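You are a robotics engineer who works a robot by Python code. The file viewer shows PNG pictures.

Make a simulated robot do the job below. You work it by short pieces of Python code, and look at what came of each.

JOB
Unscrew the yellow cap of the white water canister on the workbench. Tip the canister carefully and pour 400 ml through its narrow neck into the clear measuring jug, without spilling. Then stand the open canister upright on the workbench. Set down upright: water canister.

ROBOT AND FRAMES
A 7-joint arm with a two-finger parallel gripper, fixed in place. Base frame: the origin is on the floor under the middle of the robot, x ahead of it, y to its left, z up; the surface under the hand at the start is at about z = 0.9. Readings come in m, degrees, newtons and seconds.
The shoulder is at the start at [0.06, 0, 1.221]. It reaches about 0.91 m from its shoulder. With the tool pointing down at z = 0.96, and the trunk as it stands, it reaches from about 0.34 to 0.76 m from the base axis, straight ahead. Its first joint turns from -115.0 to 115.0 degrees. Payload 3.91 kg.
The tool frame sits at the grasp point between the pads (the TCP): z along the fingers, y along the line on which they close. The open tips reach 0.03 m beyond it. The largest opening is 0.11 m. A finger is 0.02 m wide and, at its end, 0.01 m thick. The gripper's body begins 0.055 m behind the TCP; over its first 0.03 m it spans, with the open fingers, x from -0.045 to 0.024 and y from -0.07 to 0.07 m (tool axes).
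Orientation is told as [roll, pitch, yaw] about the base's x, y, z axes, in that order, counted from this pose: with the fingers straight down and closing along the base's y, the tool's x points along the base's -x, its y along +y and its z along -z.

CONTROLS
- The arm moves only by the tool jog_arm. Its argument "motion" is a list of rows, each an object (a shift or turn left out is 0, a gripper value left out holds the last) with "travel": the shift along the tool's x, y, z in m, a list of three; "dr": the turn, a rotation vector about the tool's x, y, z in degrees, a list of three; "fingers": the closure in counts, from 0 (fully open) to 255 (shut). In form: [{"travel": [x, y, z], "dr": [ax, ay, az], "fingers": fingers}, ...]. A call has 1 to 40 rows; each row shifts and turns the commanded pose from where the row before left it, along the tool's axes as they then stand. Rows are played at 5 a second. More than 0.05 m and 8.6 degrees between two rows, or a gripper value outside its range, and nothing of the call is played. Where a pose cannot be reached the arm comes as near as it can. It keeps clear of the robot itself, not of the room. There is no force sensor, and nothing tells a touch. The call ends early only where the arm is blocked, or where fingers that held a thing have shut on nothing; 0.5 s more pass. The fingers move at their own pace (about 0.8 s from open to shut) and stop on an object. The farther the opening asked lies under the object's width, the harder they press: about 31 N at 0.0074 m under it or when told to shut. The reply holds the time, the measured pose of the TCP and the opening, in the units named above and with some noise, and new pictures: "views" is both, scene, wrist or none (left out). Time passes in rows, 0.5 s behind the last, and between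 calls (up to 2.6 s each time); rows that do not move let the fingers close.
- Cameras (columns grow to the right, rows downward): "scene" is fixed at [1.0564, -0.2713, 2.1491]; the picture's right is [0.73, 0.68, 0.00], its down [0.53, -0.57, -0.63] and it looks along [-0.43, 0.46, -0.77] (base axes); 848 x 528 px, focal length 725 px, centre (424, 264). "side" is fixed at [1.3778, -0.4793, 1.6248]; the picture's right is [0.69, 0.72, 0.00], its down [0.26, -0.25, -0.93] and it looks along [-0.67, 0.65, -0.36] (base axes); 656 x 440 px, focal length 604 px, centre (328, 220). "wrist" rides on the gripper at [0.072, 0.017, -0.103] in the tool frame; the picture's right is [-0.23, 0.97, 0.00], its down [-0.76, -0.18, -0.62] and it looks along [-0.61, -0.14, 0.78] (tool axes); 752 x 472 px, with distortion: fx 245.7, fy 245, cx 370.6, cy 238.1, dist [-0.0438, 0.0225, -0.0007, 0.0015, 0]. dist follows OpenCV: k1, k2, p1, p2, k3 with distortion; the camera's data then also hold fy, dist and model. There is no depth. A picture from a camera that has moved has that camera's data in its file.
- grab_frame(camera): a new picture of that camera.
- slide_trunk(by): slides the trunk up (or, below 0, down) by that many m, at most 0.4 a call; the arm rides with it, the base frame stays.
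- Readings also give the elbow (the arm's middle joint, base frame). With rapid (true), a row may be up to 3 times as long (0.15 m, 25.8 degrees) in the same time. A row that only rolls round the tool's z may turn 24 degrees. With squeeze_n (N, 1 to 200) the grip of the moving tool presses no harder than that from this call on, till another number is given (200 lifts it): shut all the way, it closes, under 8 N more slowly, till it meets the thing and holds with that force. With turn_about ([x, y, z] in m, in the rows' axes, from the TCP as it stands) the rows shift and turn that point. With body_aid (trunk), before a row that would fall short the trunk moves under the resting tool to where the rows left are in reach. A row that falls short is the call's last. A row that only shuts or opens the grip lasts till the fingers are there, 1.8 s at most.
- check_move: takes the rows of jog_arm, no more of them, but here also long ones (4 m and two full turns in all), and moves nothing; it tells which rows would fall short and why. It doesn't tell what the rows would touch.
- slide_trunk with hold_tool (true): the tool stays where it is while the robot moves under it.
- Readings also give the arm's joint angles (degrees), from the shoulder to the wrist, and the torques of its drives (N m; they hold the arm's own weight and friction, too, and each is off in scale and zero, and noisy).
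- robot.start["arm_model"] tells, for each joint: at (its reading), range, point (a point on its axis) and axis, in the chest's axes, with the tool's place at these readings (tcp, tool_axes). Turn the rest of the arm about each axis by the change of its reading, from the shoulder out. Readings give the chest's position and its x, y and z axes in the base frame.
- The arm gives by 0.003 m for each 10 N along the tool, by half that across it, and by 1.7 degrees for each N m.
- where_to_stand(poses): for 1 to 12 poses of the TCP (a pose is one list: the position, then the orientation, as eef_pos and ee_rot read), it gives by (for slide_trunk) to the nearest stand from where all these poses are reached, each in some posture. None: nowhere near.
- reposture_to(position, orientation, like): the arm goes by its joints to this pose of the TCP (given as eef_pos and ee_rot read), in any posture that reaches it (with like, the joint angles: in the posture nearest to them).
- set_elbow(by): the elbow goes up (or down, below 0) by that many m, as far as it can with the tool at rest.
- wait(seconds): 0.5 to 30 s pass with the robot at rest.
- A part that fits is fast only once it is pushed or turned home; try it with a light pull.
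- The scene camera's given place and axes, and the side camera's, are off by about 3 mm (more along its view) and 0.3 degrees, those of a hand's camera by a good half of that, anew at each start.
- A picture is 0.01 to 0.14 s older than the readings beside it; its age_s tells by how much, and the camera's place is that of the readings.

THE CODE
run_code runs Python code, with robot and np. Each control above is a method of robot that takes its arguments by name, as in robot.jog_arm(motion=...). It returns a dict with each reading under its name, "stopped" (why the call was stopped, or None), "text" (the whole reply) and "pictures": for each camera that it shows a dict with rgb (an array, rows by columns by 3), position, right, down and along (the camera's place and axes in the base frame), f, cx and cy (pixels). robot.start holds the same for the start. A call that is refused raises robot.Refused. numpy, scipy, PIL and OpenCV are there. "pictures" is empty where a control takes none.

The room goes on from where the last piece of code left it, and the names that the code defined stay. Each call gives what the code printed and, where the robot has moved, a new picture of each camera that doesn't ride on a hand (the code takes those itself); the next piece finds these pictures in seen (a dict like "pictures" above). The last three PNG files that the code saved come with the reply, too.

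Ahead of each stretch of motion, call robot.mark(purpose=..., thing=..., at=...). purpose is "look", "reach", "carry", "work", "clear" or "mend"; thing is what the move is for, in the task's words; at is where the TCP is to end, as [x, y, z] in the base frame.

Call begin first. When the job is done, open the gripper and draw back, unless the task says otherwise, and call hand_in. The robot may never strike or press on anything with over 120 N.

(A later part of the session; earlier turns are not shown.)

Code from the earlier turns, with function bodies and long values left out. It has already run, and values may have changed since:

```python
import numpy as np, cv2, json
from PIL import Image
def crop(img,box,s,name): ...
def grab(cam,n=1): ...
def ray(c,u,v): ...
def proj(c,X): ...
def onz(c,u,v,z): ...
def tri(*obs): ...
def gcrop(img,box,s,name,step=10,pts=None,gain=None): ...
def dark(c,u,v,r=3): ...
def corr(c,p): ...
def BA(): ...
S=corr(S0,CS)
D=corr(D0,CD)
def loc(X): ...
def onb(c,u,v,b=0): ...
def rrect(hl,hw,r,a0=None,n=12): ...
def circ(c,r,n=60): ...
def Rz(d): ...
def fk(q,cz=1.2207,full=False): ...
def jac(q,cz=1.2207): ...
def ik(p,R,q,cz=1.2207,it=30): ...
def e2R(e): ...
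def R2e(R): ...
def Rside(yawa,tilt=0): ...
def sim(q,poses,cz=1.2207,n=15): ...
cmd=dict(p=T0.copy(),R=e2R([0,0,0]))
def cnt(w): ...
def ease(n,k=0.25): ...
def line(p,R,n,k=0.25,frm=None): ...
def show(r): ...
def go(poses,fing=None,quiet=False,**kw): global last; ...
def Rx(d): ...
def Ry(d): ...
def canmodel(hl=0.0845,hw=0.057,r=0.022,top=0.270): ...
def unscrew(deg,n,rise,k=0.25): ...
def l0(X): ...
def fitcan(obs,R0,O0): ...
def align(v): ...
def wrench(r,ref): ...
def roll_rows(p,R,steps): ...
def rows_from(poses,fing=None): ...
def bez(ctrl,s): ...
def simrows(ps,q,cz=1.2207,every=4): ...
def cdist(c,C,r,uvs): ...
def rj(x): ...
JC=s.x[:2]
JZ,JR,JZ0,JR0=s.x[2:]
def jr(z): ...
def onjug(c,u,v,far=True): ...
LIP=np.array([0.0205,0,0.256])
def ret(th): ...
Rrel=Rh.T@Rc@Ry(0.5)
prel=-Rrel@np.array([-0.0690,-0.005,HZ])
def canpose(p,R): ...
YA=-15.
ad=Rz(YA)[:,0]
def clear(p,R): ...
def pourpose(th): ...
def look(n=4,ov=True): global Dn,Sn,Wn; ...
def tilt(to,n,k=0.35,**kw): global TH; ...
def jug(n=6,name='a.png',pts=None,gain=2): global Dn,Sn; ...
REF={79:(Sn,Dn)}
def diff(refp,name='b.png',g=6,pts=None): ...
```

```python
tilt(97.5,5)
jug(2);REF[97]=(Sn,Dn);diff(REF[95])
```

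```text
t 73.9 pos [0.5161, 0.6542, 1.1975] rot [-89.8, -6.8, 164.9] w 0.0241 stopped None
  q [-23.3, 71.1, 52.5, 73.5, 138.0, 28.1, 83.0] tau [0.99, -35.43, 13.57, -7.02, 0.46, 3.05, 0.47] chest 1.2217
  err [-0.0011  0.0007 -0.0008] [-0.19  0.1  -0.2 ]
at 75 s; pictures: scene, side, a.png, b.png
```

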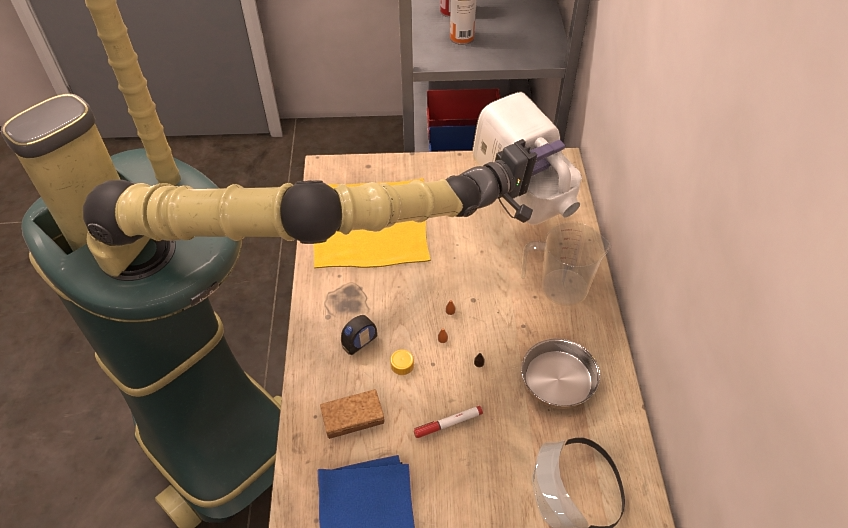

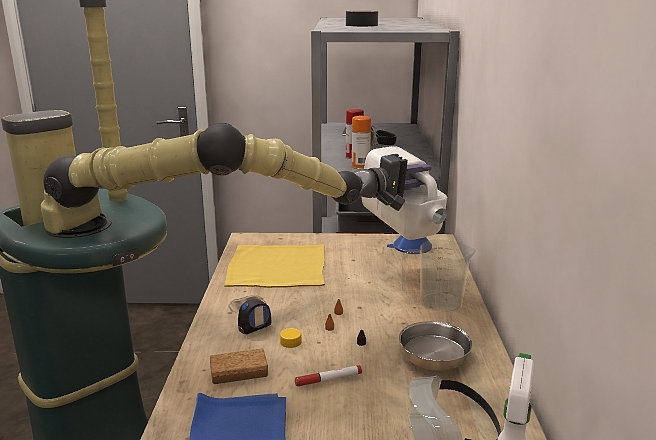

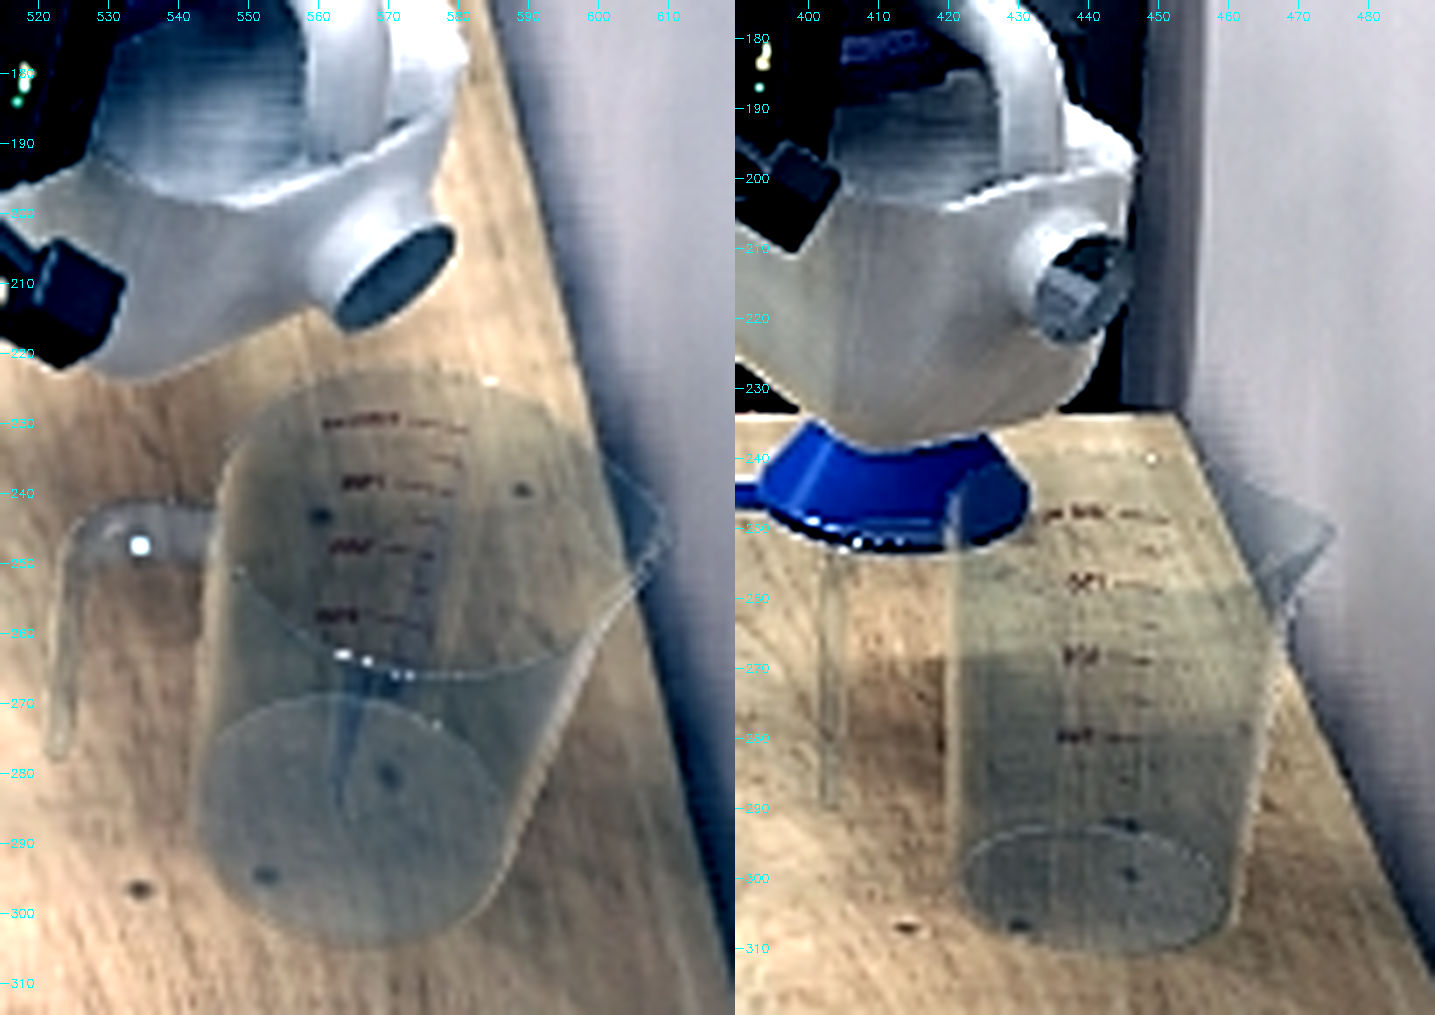

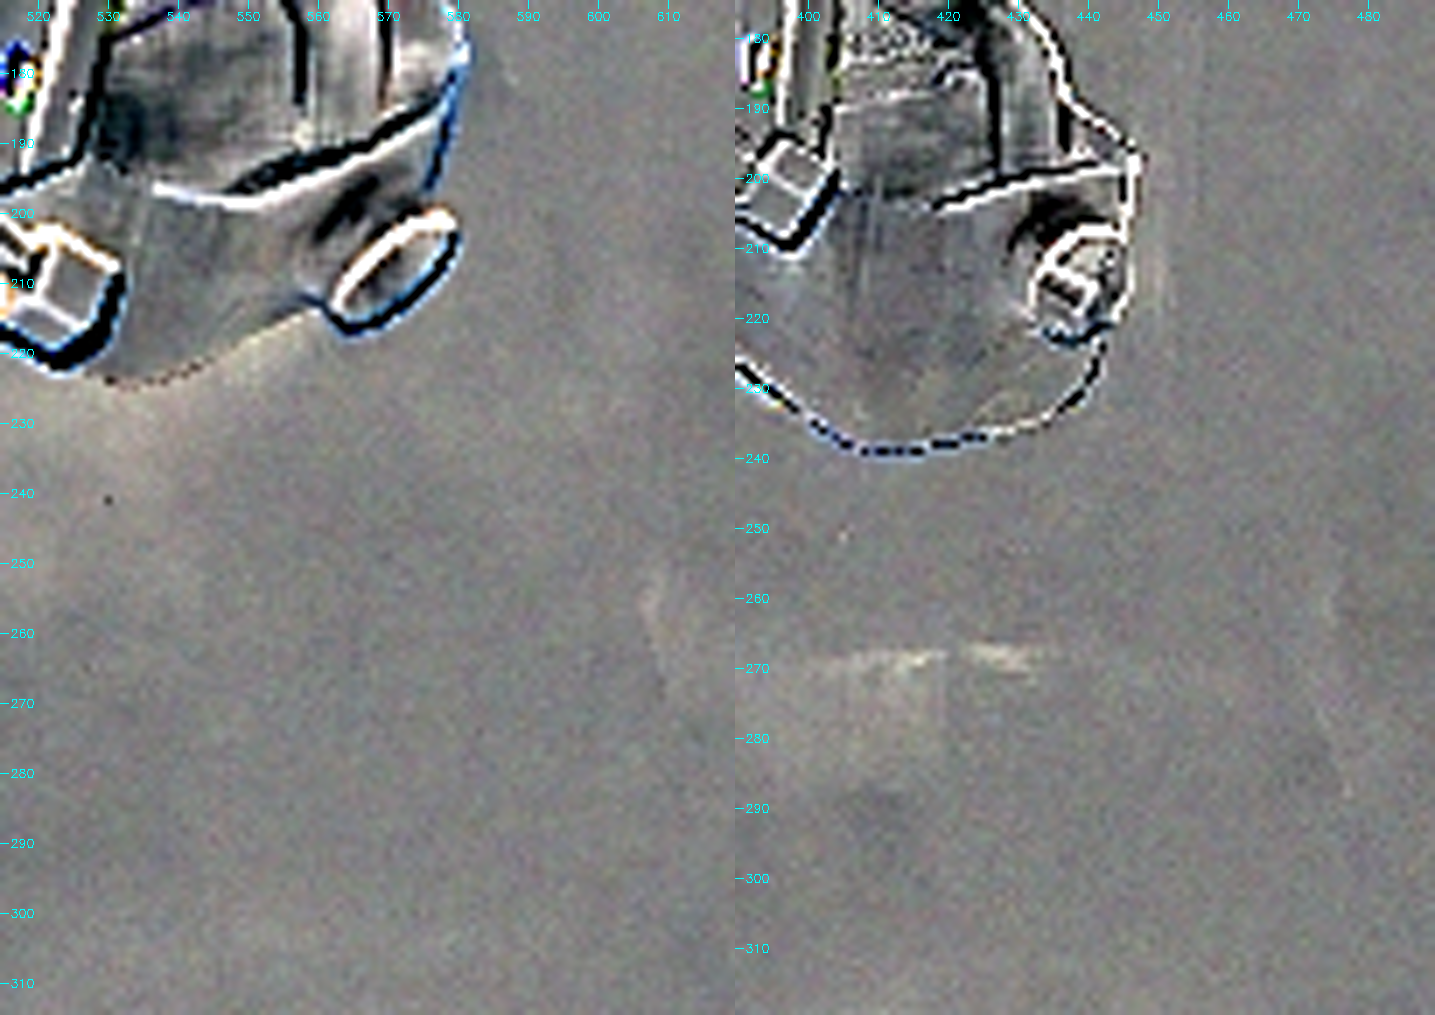

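```python
tilt(100,5)
jug(2);REF[100]=(Sn,Dn);diff(REF[97])
```

```text
t 76.2 pos [0.5219, 0.6526, 1.1972] rot [-89.7, -9.3, 165.0] w 0.0241 stopped None
  q [-22.6, 72.1, 54.2, 72.5, 136.4, 26.7, 85.4] tau [-0.17, -34.86, 13.9, -7.1, 0.57, 3.07, 0.46] chest 1.2217
  err [-0.0004  0.0005 -0.0024] [-0.3  0.  -0.2]
at 77 s; pictures: scene, side, a.png, b.png
```

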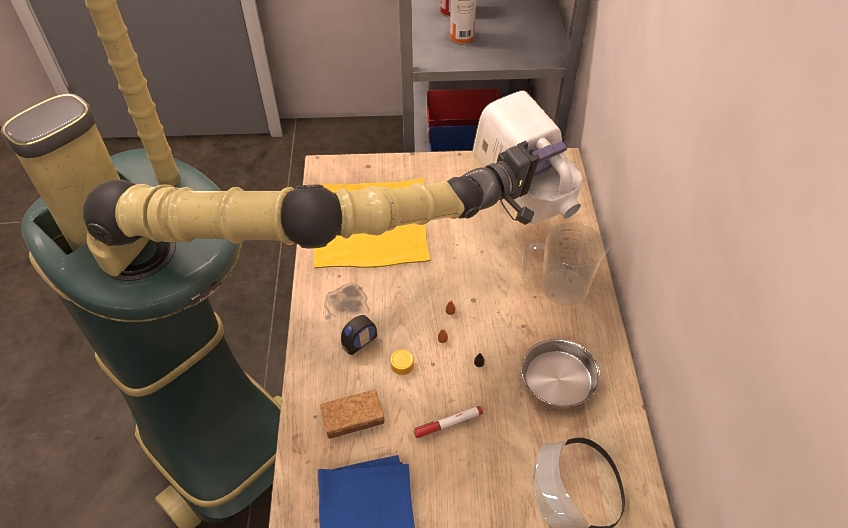

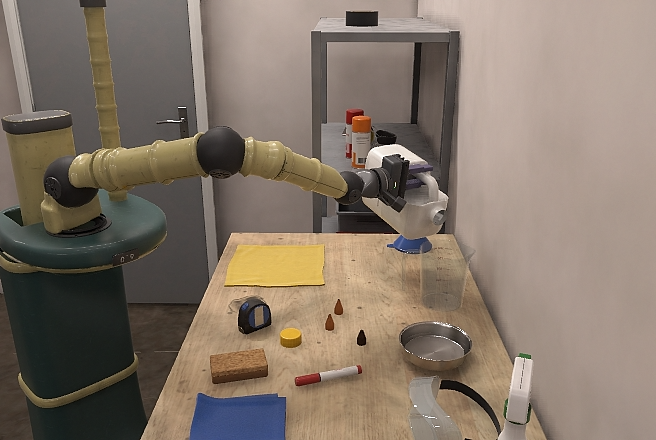

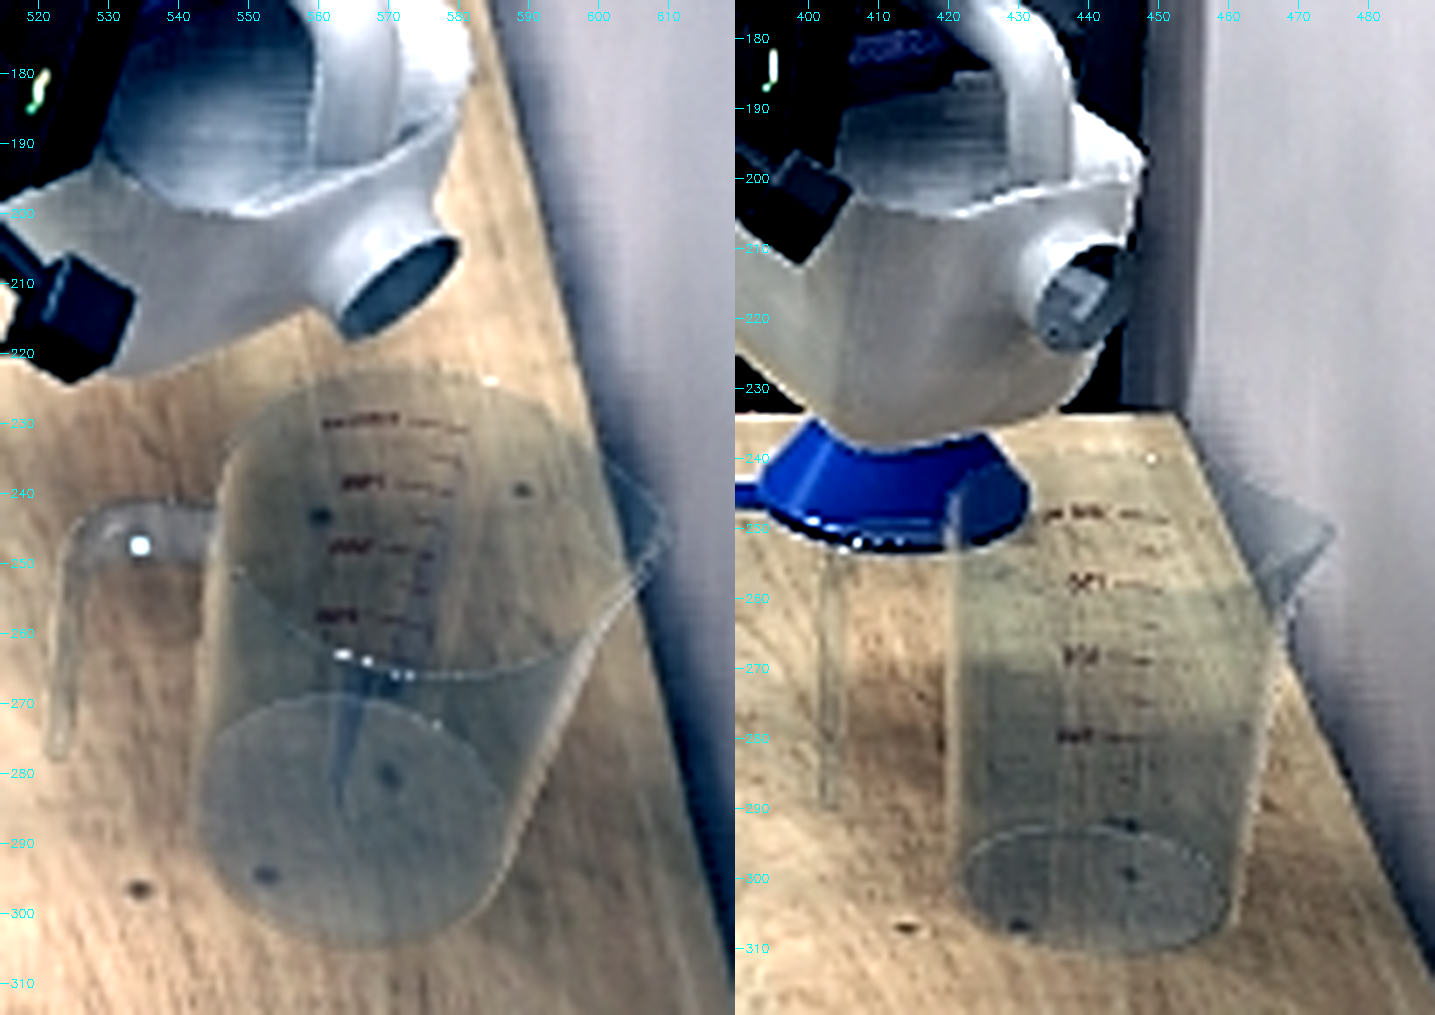

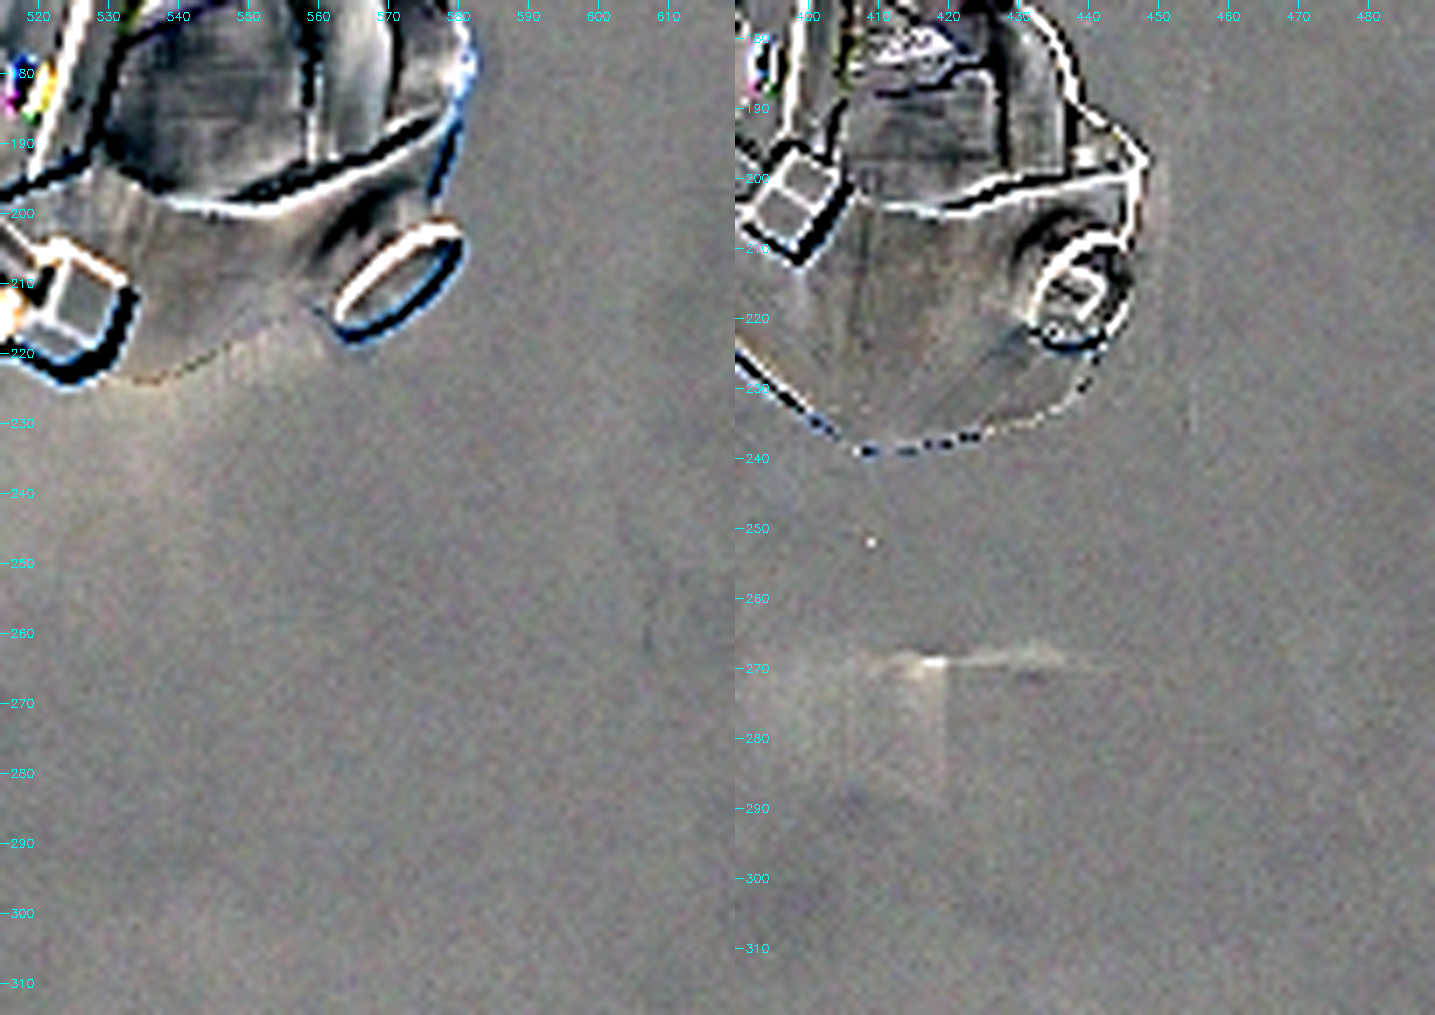

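```python
tilt(102.5,5)
jug(2);REF[102]=(Sn,Dn);diff(REF[100])
```

```text
t 78.3 pos [0.5274, 0.6523, 1.199] rot [-89.7, -12.1, 165.1] w 0.0241 stopped None
  q [-21.8, 73.2, 56.1, 71.5, 134.6, 25.3, 87.9] tau [-0.14, -35.46, 14.01, -6.93, 0.54, 3.06, 0.49] chest 1.2217
  err [-0.0001  0.0016 -0.0018] [-0.32 -0.1   0.1 ]
at 80 s; pictures: scene, side, a.png, b.png
```

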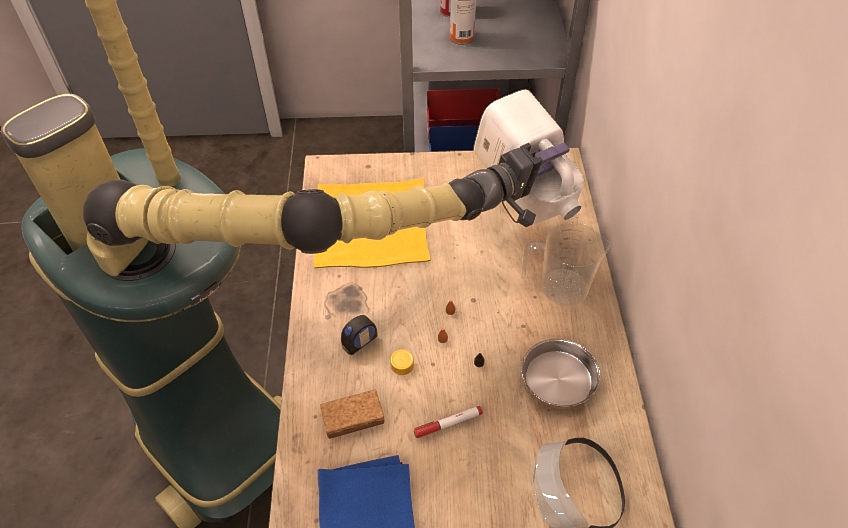

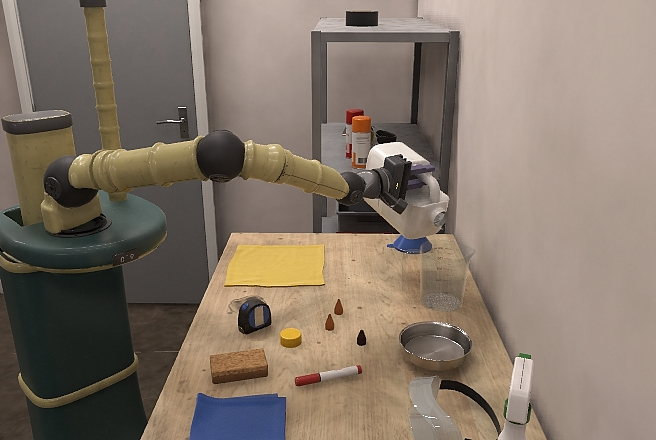

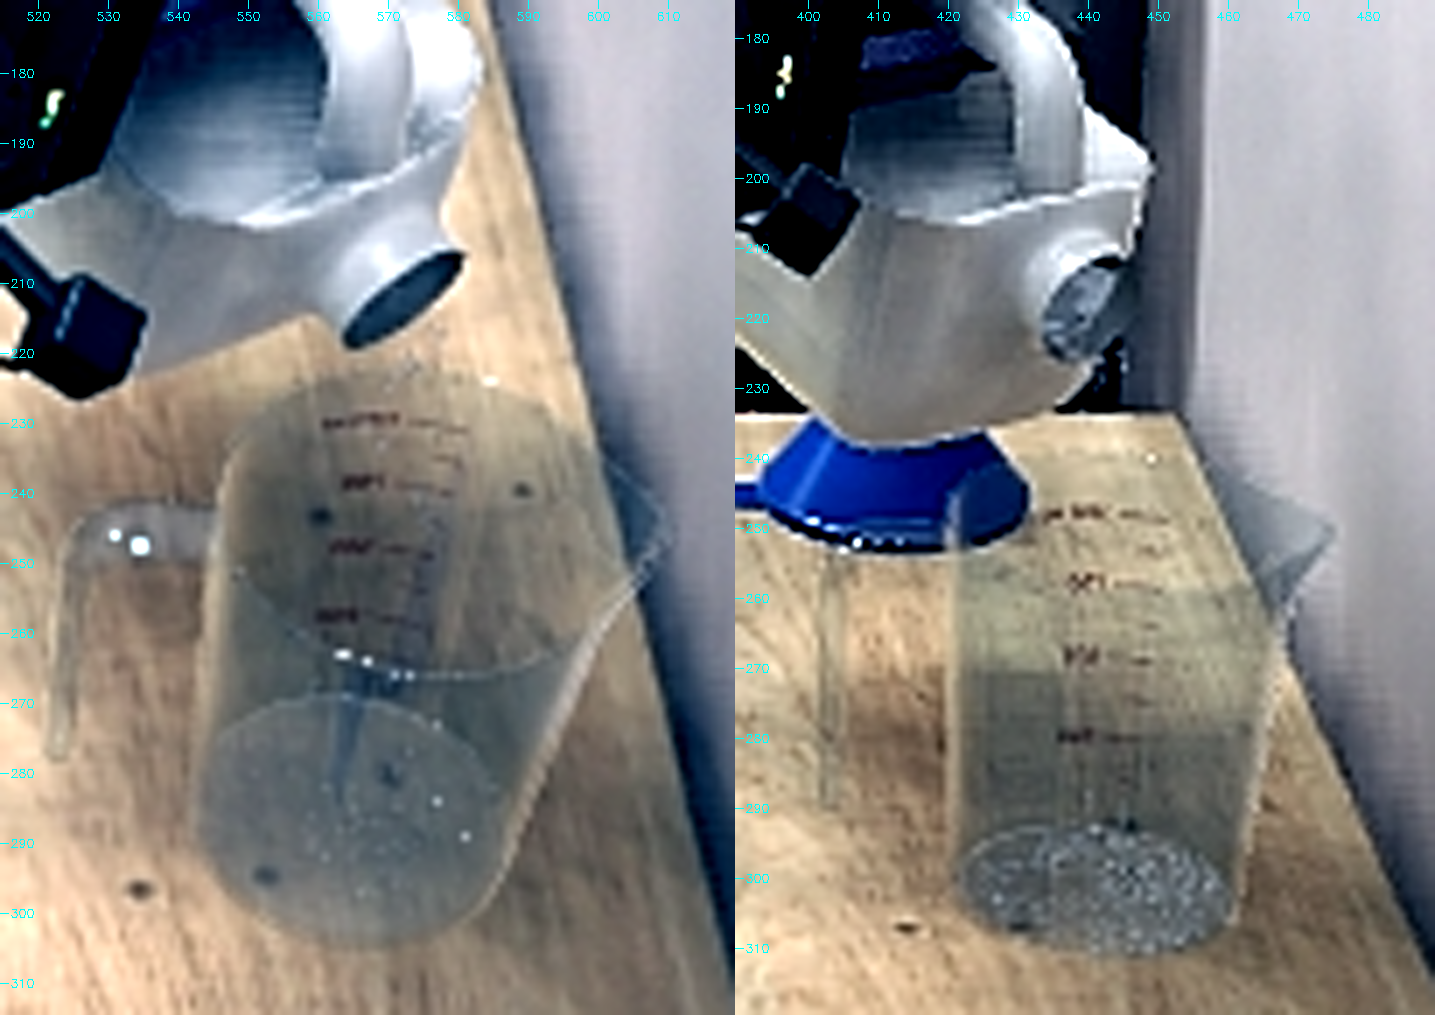

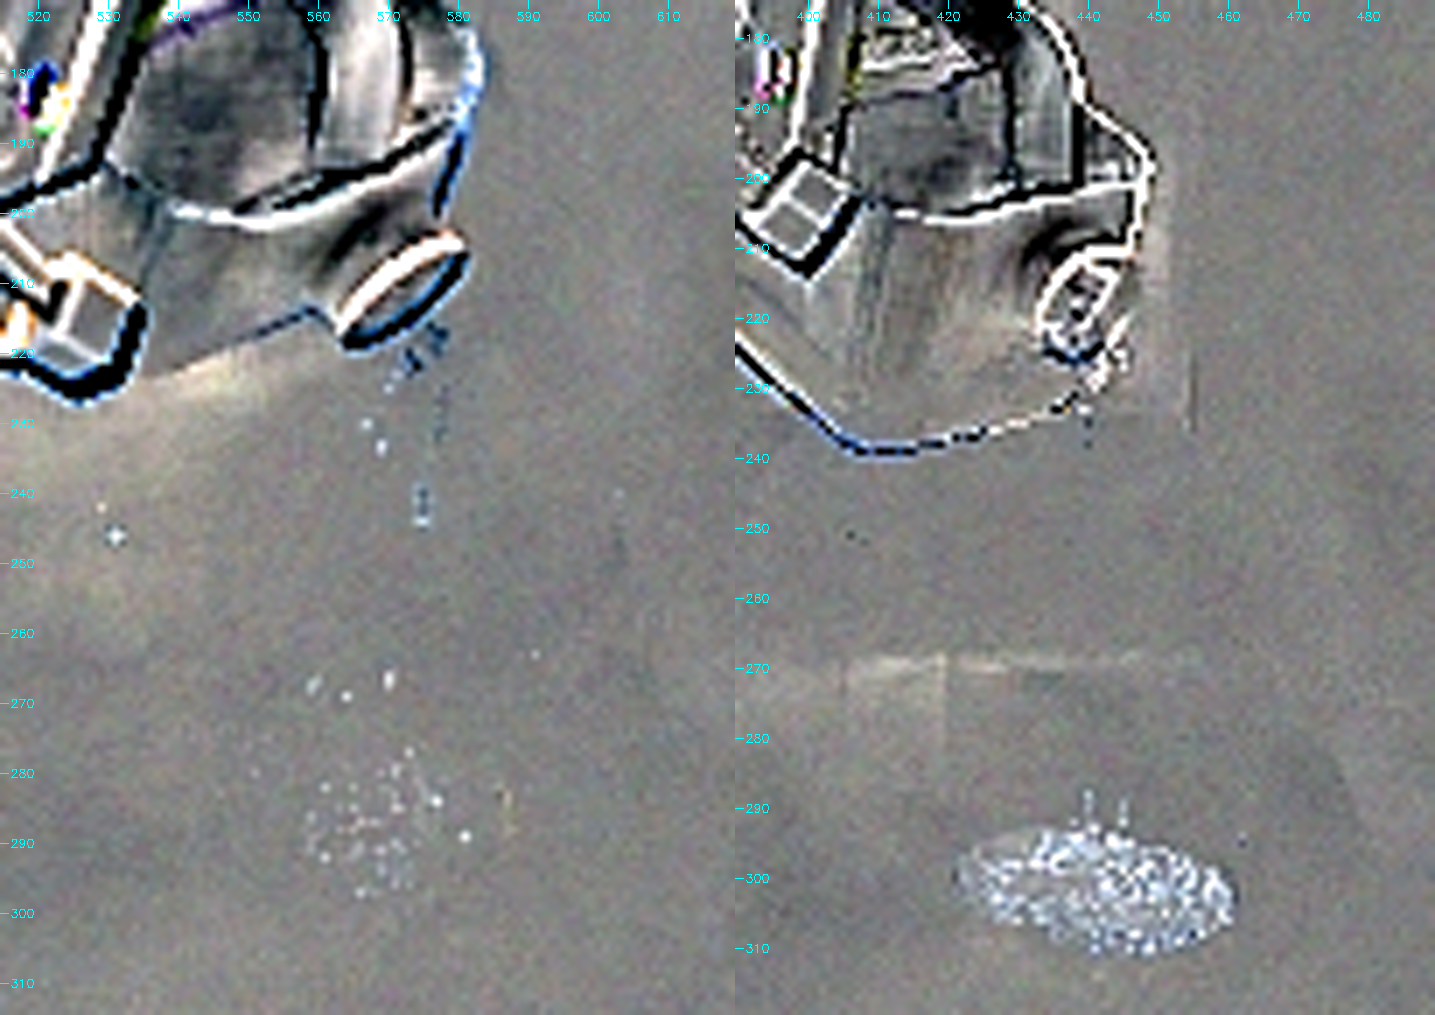

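```python
bd=Rz(YA)[:,1]
def jl(X): X=np.array(X)-[*JC,JZ];return np.array([X@ad,X@bd,X[2]])
for us,ud in(((577,217),(445,222)),((570.5,224),(440,231)),((567,218),(438,225.5))):
    X,e=tri((S,*us),(D,*ud));print(jl(X),e)
o,Rn=canpose(cmd['p'],cmd['R']);lip=o+Rn@LIP;print('lip',jl(lip),proj(S,lip),proj(D,lip))
for db in (-.02,0,.02,.04):
    print(db,proj(S,lip+bd*db),proj(D,lip+bd*db),proj(S,lip+bd*db-[0,0,.05]),proj(D,lip+bd*db-[0,0,.05]),proj(D,lip+bd*db-[0,0,.17]))
jug(1);diff(REF[100])
```

```text
[-0.0148  0.0058  0.0618] [0.0007, 0.0007]
[-0.0228  0.0002  0.0373] [0.0002, 0.0002]
[-0.0313 -0.002   0.0486] [0.0017, 0.0017]
lip [-0.0289  0.      0.0497] [[569.5049 217.8858]] [[438.5953 225.345 ]]
-0.02 [[561.5801 221.8737]] [[431.8807 226.852 ]] [[558.0751 238.584 ]] [[430.5624 246.2659]] [[427.529 290.937]]
0 [[569.5049 217.8858]] [[438.5953 225.345 ]] [[565.8073 234.6256]] [[437.2018 244.6572]] [[433.9944 289.1056]]
0.02 [[577.3567 213.9344]] [[445.226  223.8568]] [[573.4703 230.7027]] [[443.7592 243.0682]] [[440.3824 287.2961]]
0.04 [[585.1367 210.0193]] [[451.7744 222.3871]] [[581.065  226.8148]] [[450.2362 241.4987]] [[446.6943 285.5081]]
at 80 s; pictures: a.png, b.png
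```

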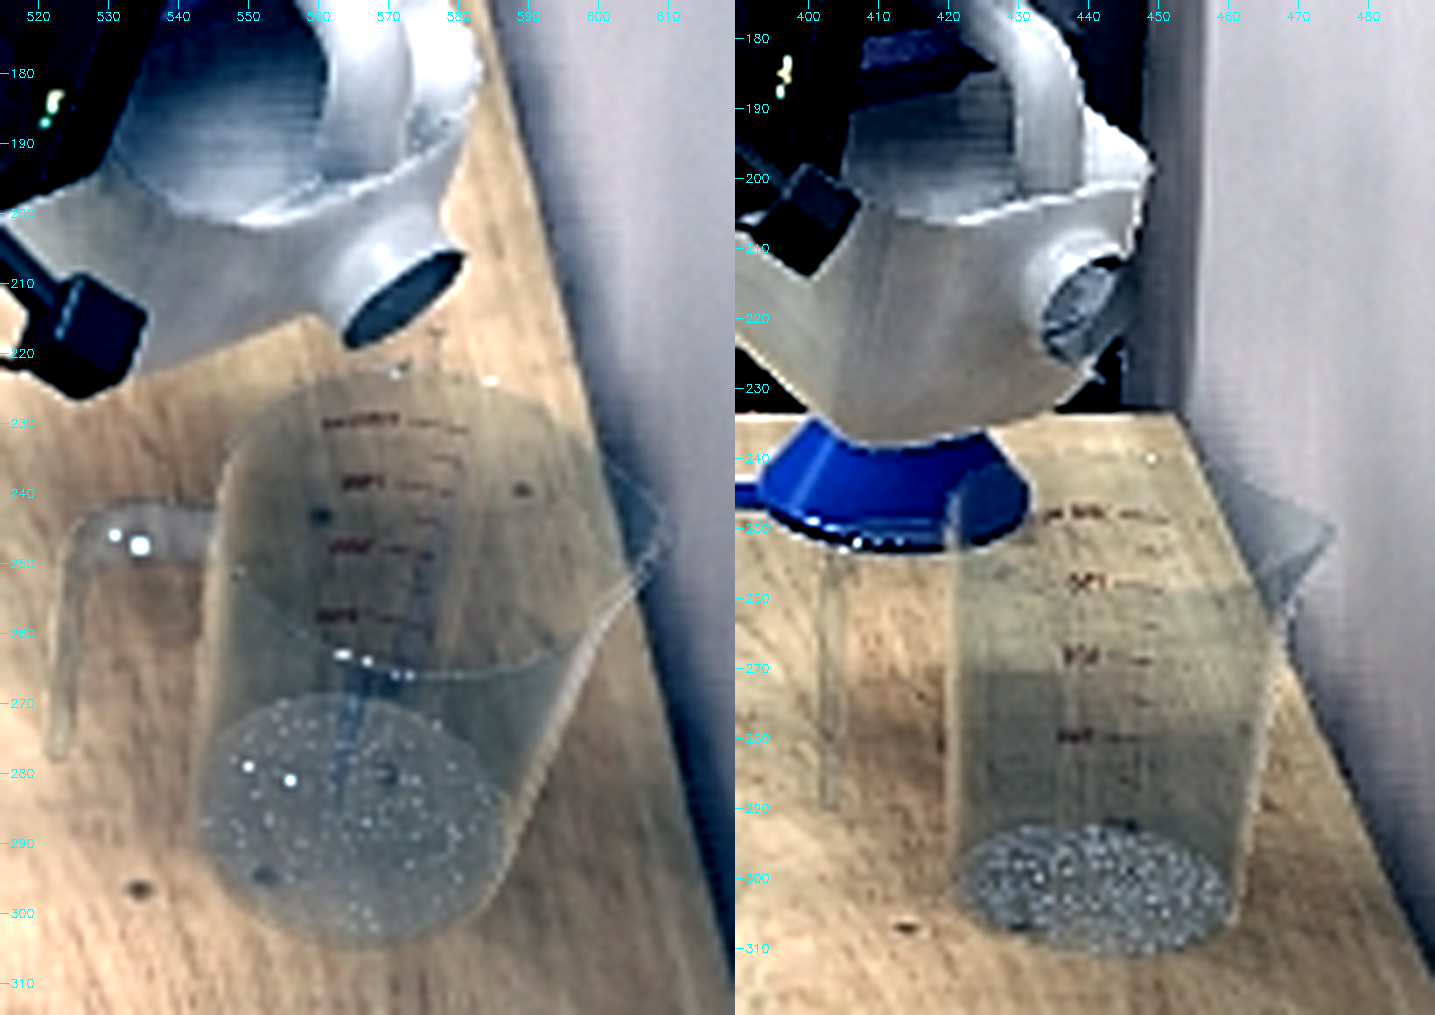

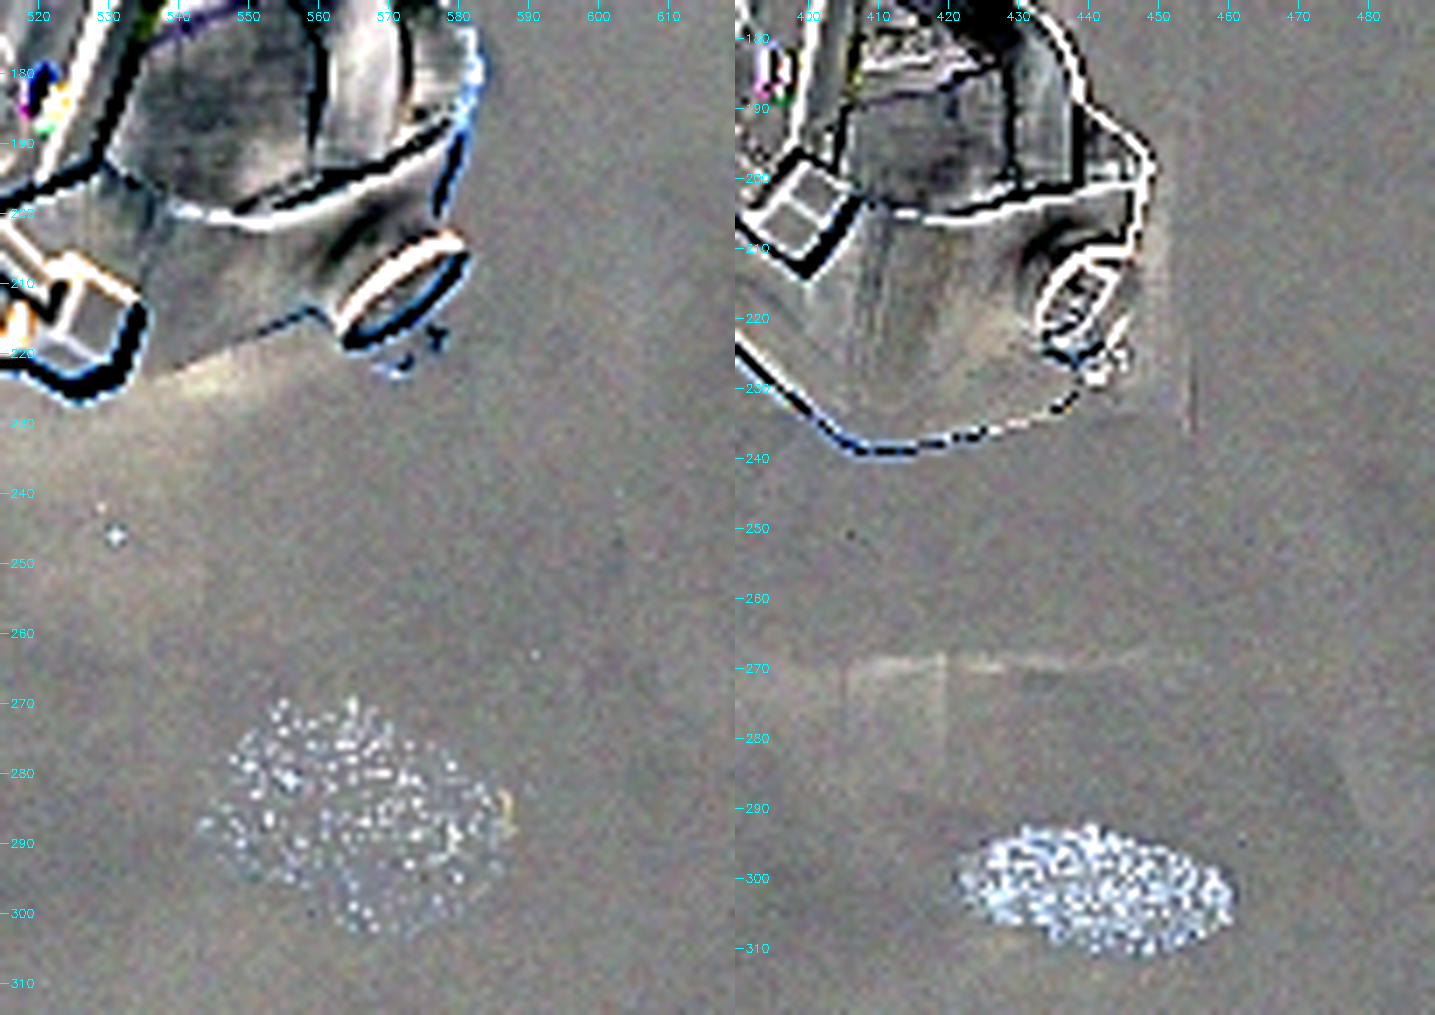

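```python
def pourpose(th):
    T=[62,70,85,92,96,102.5,106,112,125];s_=np.interp(th,T,[-.046,-.041,-.036,-.032,-.031,-.0289,-.031,-.031,-.029]);h_=np.interp(th,T,[.118,.100,.075,.060,.055,.0497,.046,.040,.034])
    Rcn=Rz(YA)@Ry(th);lip=np.array([*JC,JZ+h_])+ad*s_;R=Rcn@Rrel.T
    return lip-Rcn@LIP-R@prel,R
print([(t,clear(*pourpose(t))['jug']) for t in (104,106,109,112,118)])
ML=[0,125,250,375,500,750,1000];ZL=[0.9035,0.9208,0.9373,0.9531,0.9678,0.9955,1.0215]
def lev(ml): z=np.interp(ml,ML,ZL);return circ([*JC,z],jr(z)-.001,50)
tilt(105,10,0.2)
jug(1);diff(REF[100])
```

```text
[(104, 0.02), (106, 0.022), (109, 0.023), (112, 0.024), (118, 0.026)]
t 82.1 pos [0.5297, 0.6494, 1.2003] rot [-89.9, -14.4, 165.2] w 0.0241 stopped None
  q [-21.1, 73.9, 57.5, 71.3, 133.9, 24.5, 89.8] tau [-0.2, -34.55, 14.66, -6.84, 0.43, 2.98, 0.53] chest 1.2217
  err [-0.001  -0.0005 -0.0009] [-0.15 -0.19 -0.1 ]
at 83 s; pictures: scene, side, a.png, b.png
```

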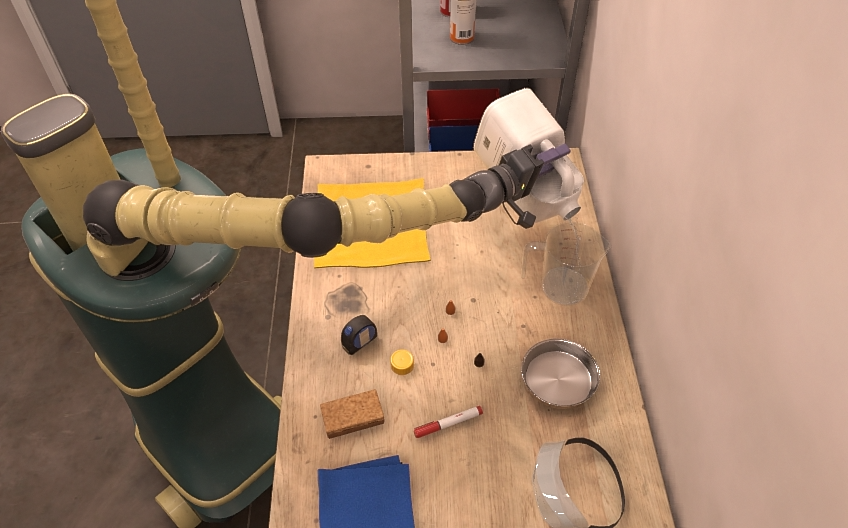

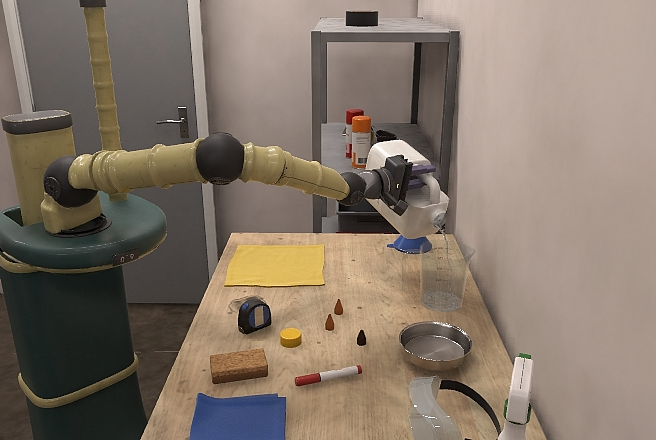

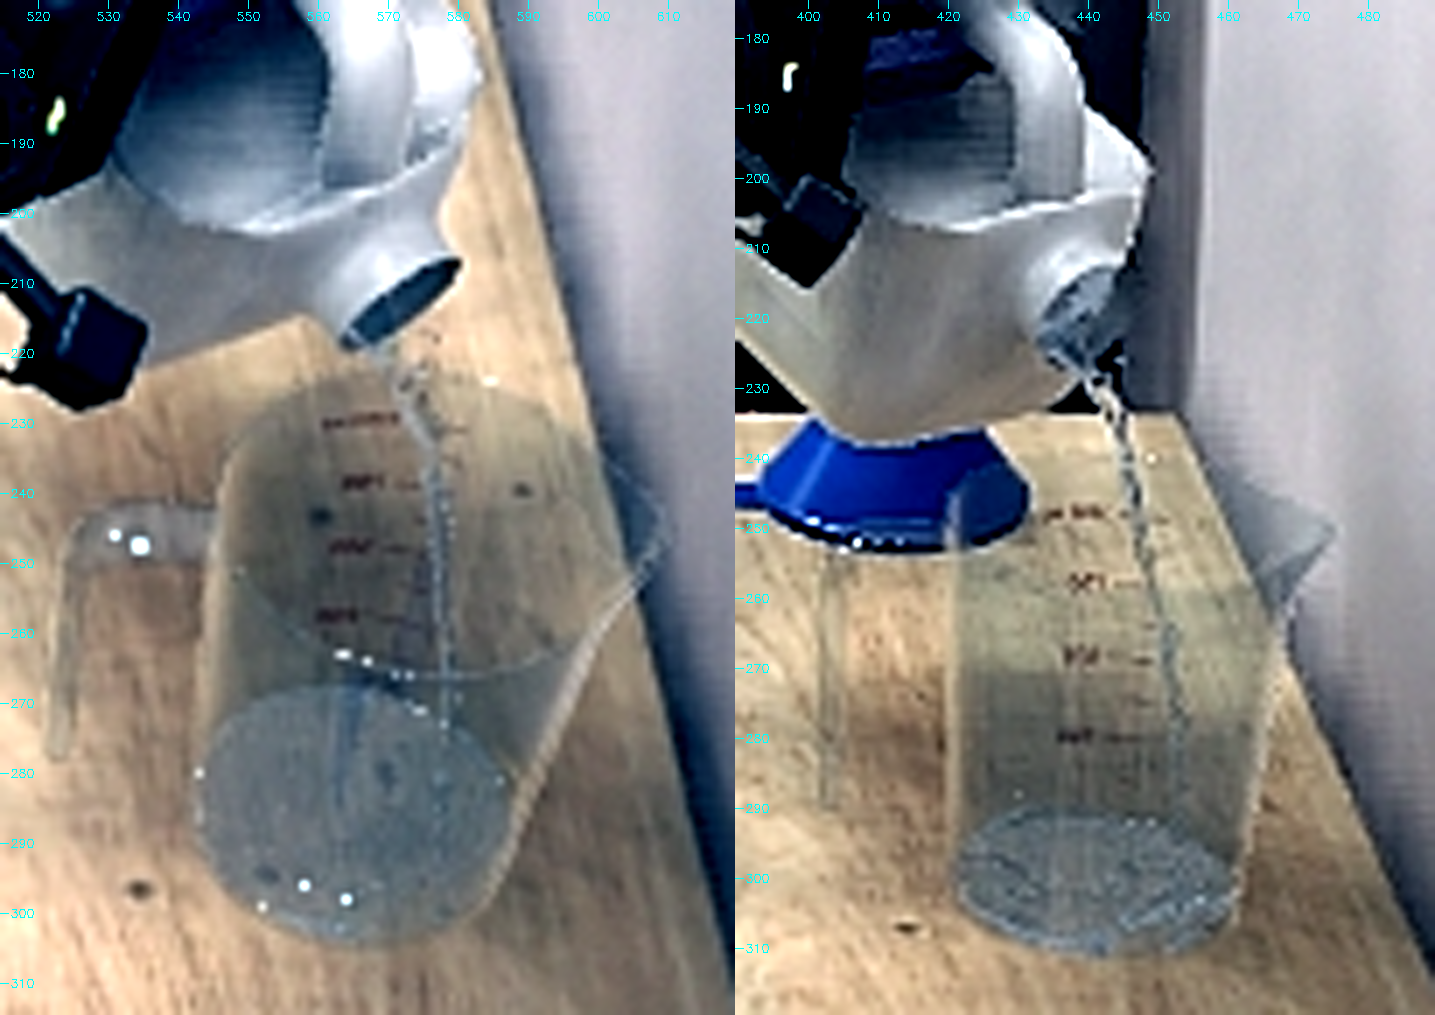

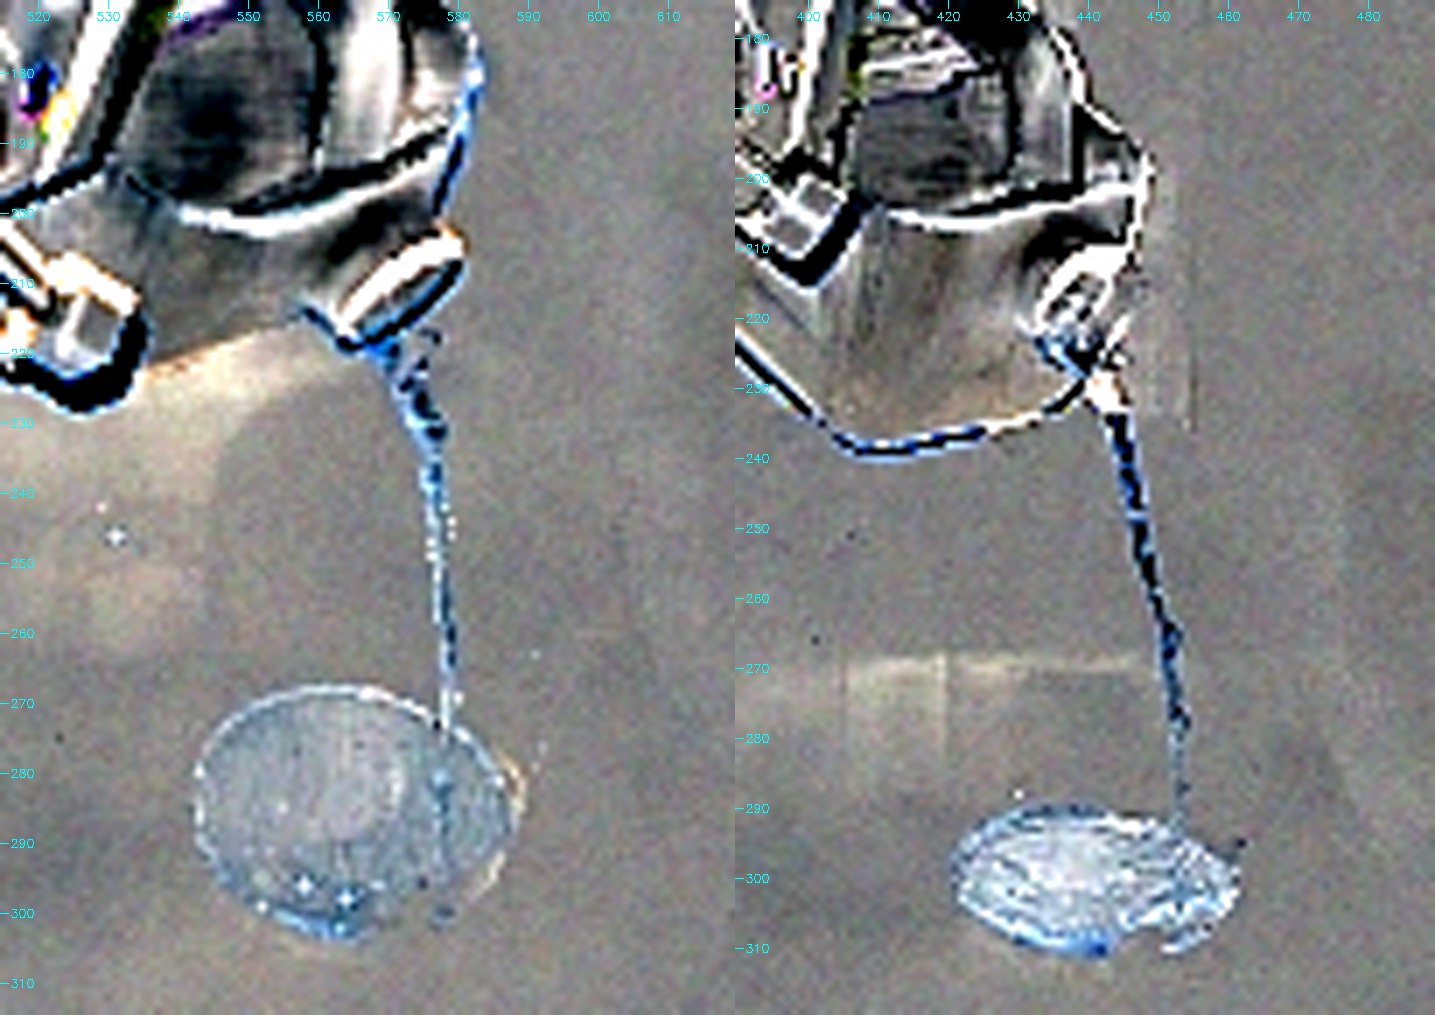

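```python
def pourpose(th):
    T=[62,70,85,92,96,102.5,105,108,112,125];s_=np.interp(th,T,[-.046,-.041,-.036,-.032,-.031,-.0289,-.0304,-.036,-.037,-.035]);h_=np.interp(th,T,[.118,.100,.075,.060,.055,.0497,.0471,.040,.036,.033])
    Rcn=Rz(YA)@Ry(th);lip=np.array([*JC,JZ+h_])+ad*s_;R=Rcn@Rrel.T
    return lip-Rcn@LIP-R@prel,R
print([(t,clear(*pourpose(t))['jug']) for t in (106,108,112,118)])
tilt(107.5,12,0.2)
pts_=np.vstack([lev(m)[8:32:2] for m in (100,200,300,400)])
jug(1);diff(REF[100],pts=pts_)
```

```text
[(106, 0.022), (108, 0.024), (112, 0.025), (118, 0.027)]
t 88.6 pos [0.5321, 0.65, 1.1973] rot [-90.0, -17.1, 165.1] w 0.0241 stopped None
  q [-20.8, 74.7, 58.5, 71.1, 133.8, 24.1, 91.2] tau [-0.25, -33.73, 13.92, -6.03, 0.34, 2.65, 0.49] chest 1.2217
  err [ 0.0012  0.0002 -0.0008] [-0.03 -0.1   0.1 ]
at 90 s; pictures: scene, side, a.png, b.png
```

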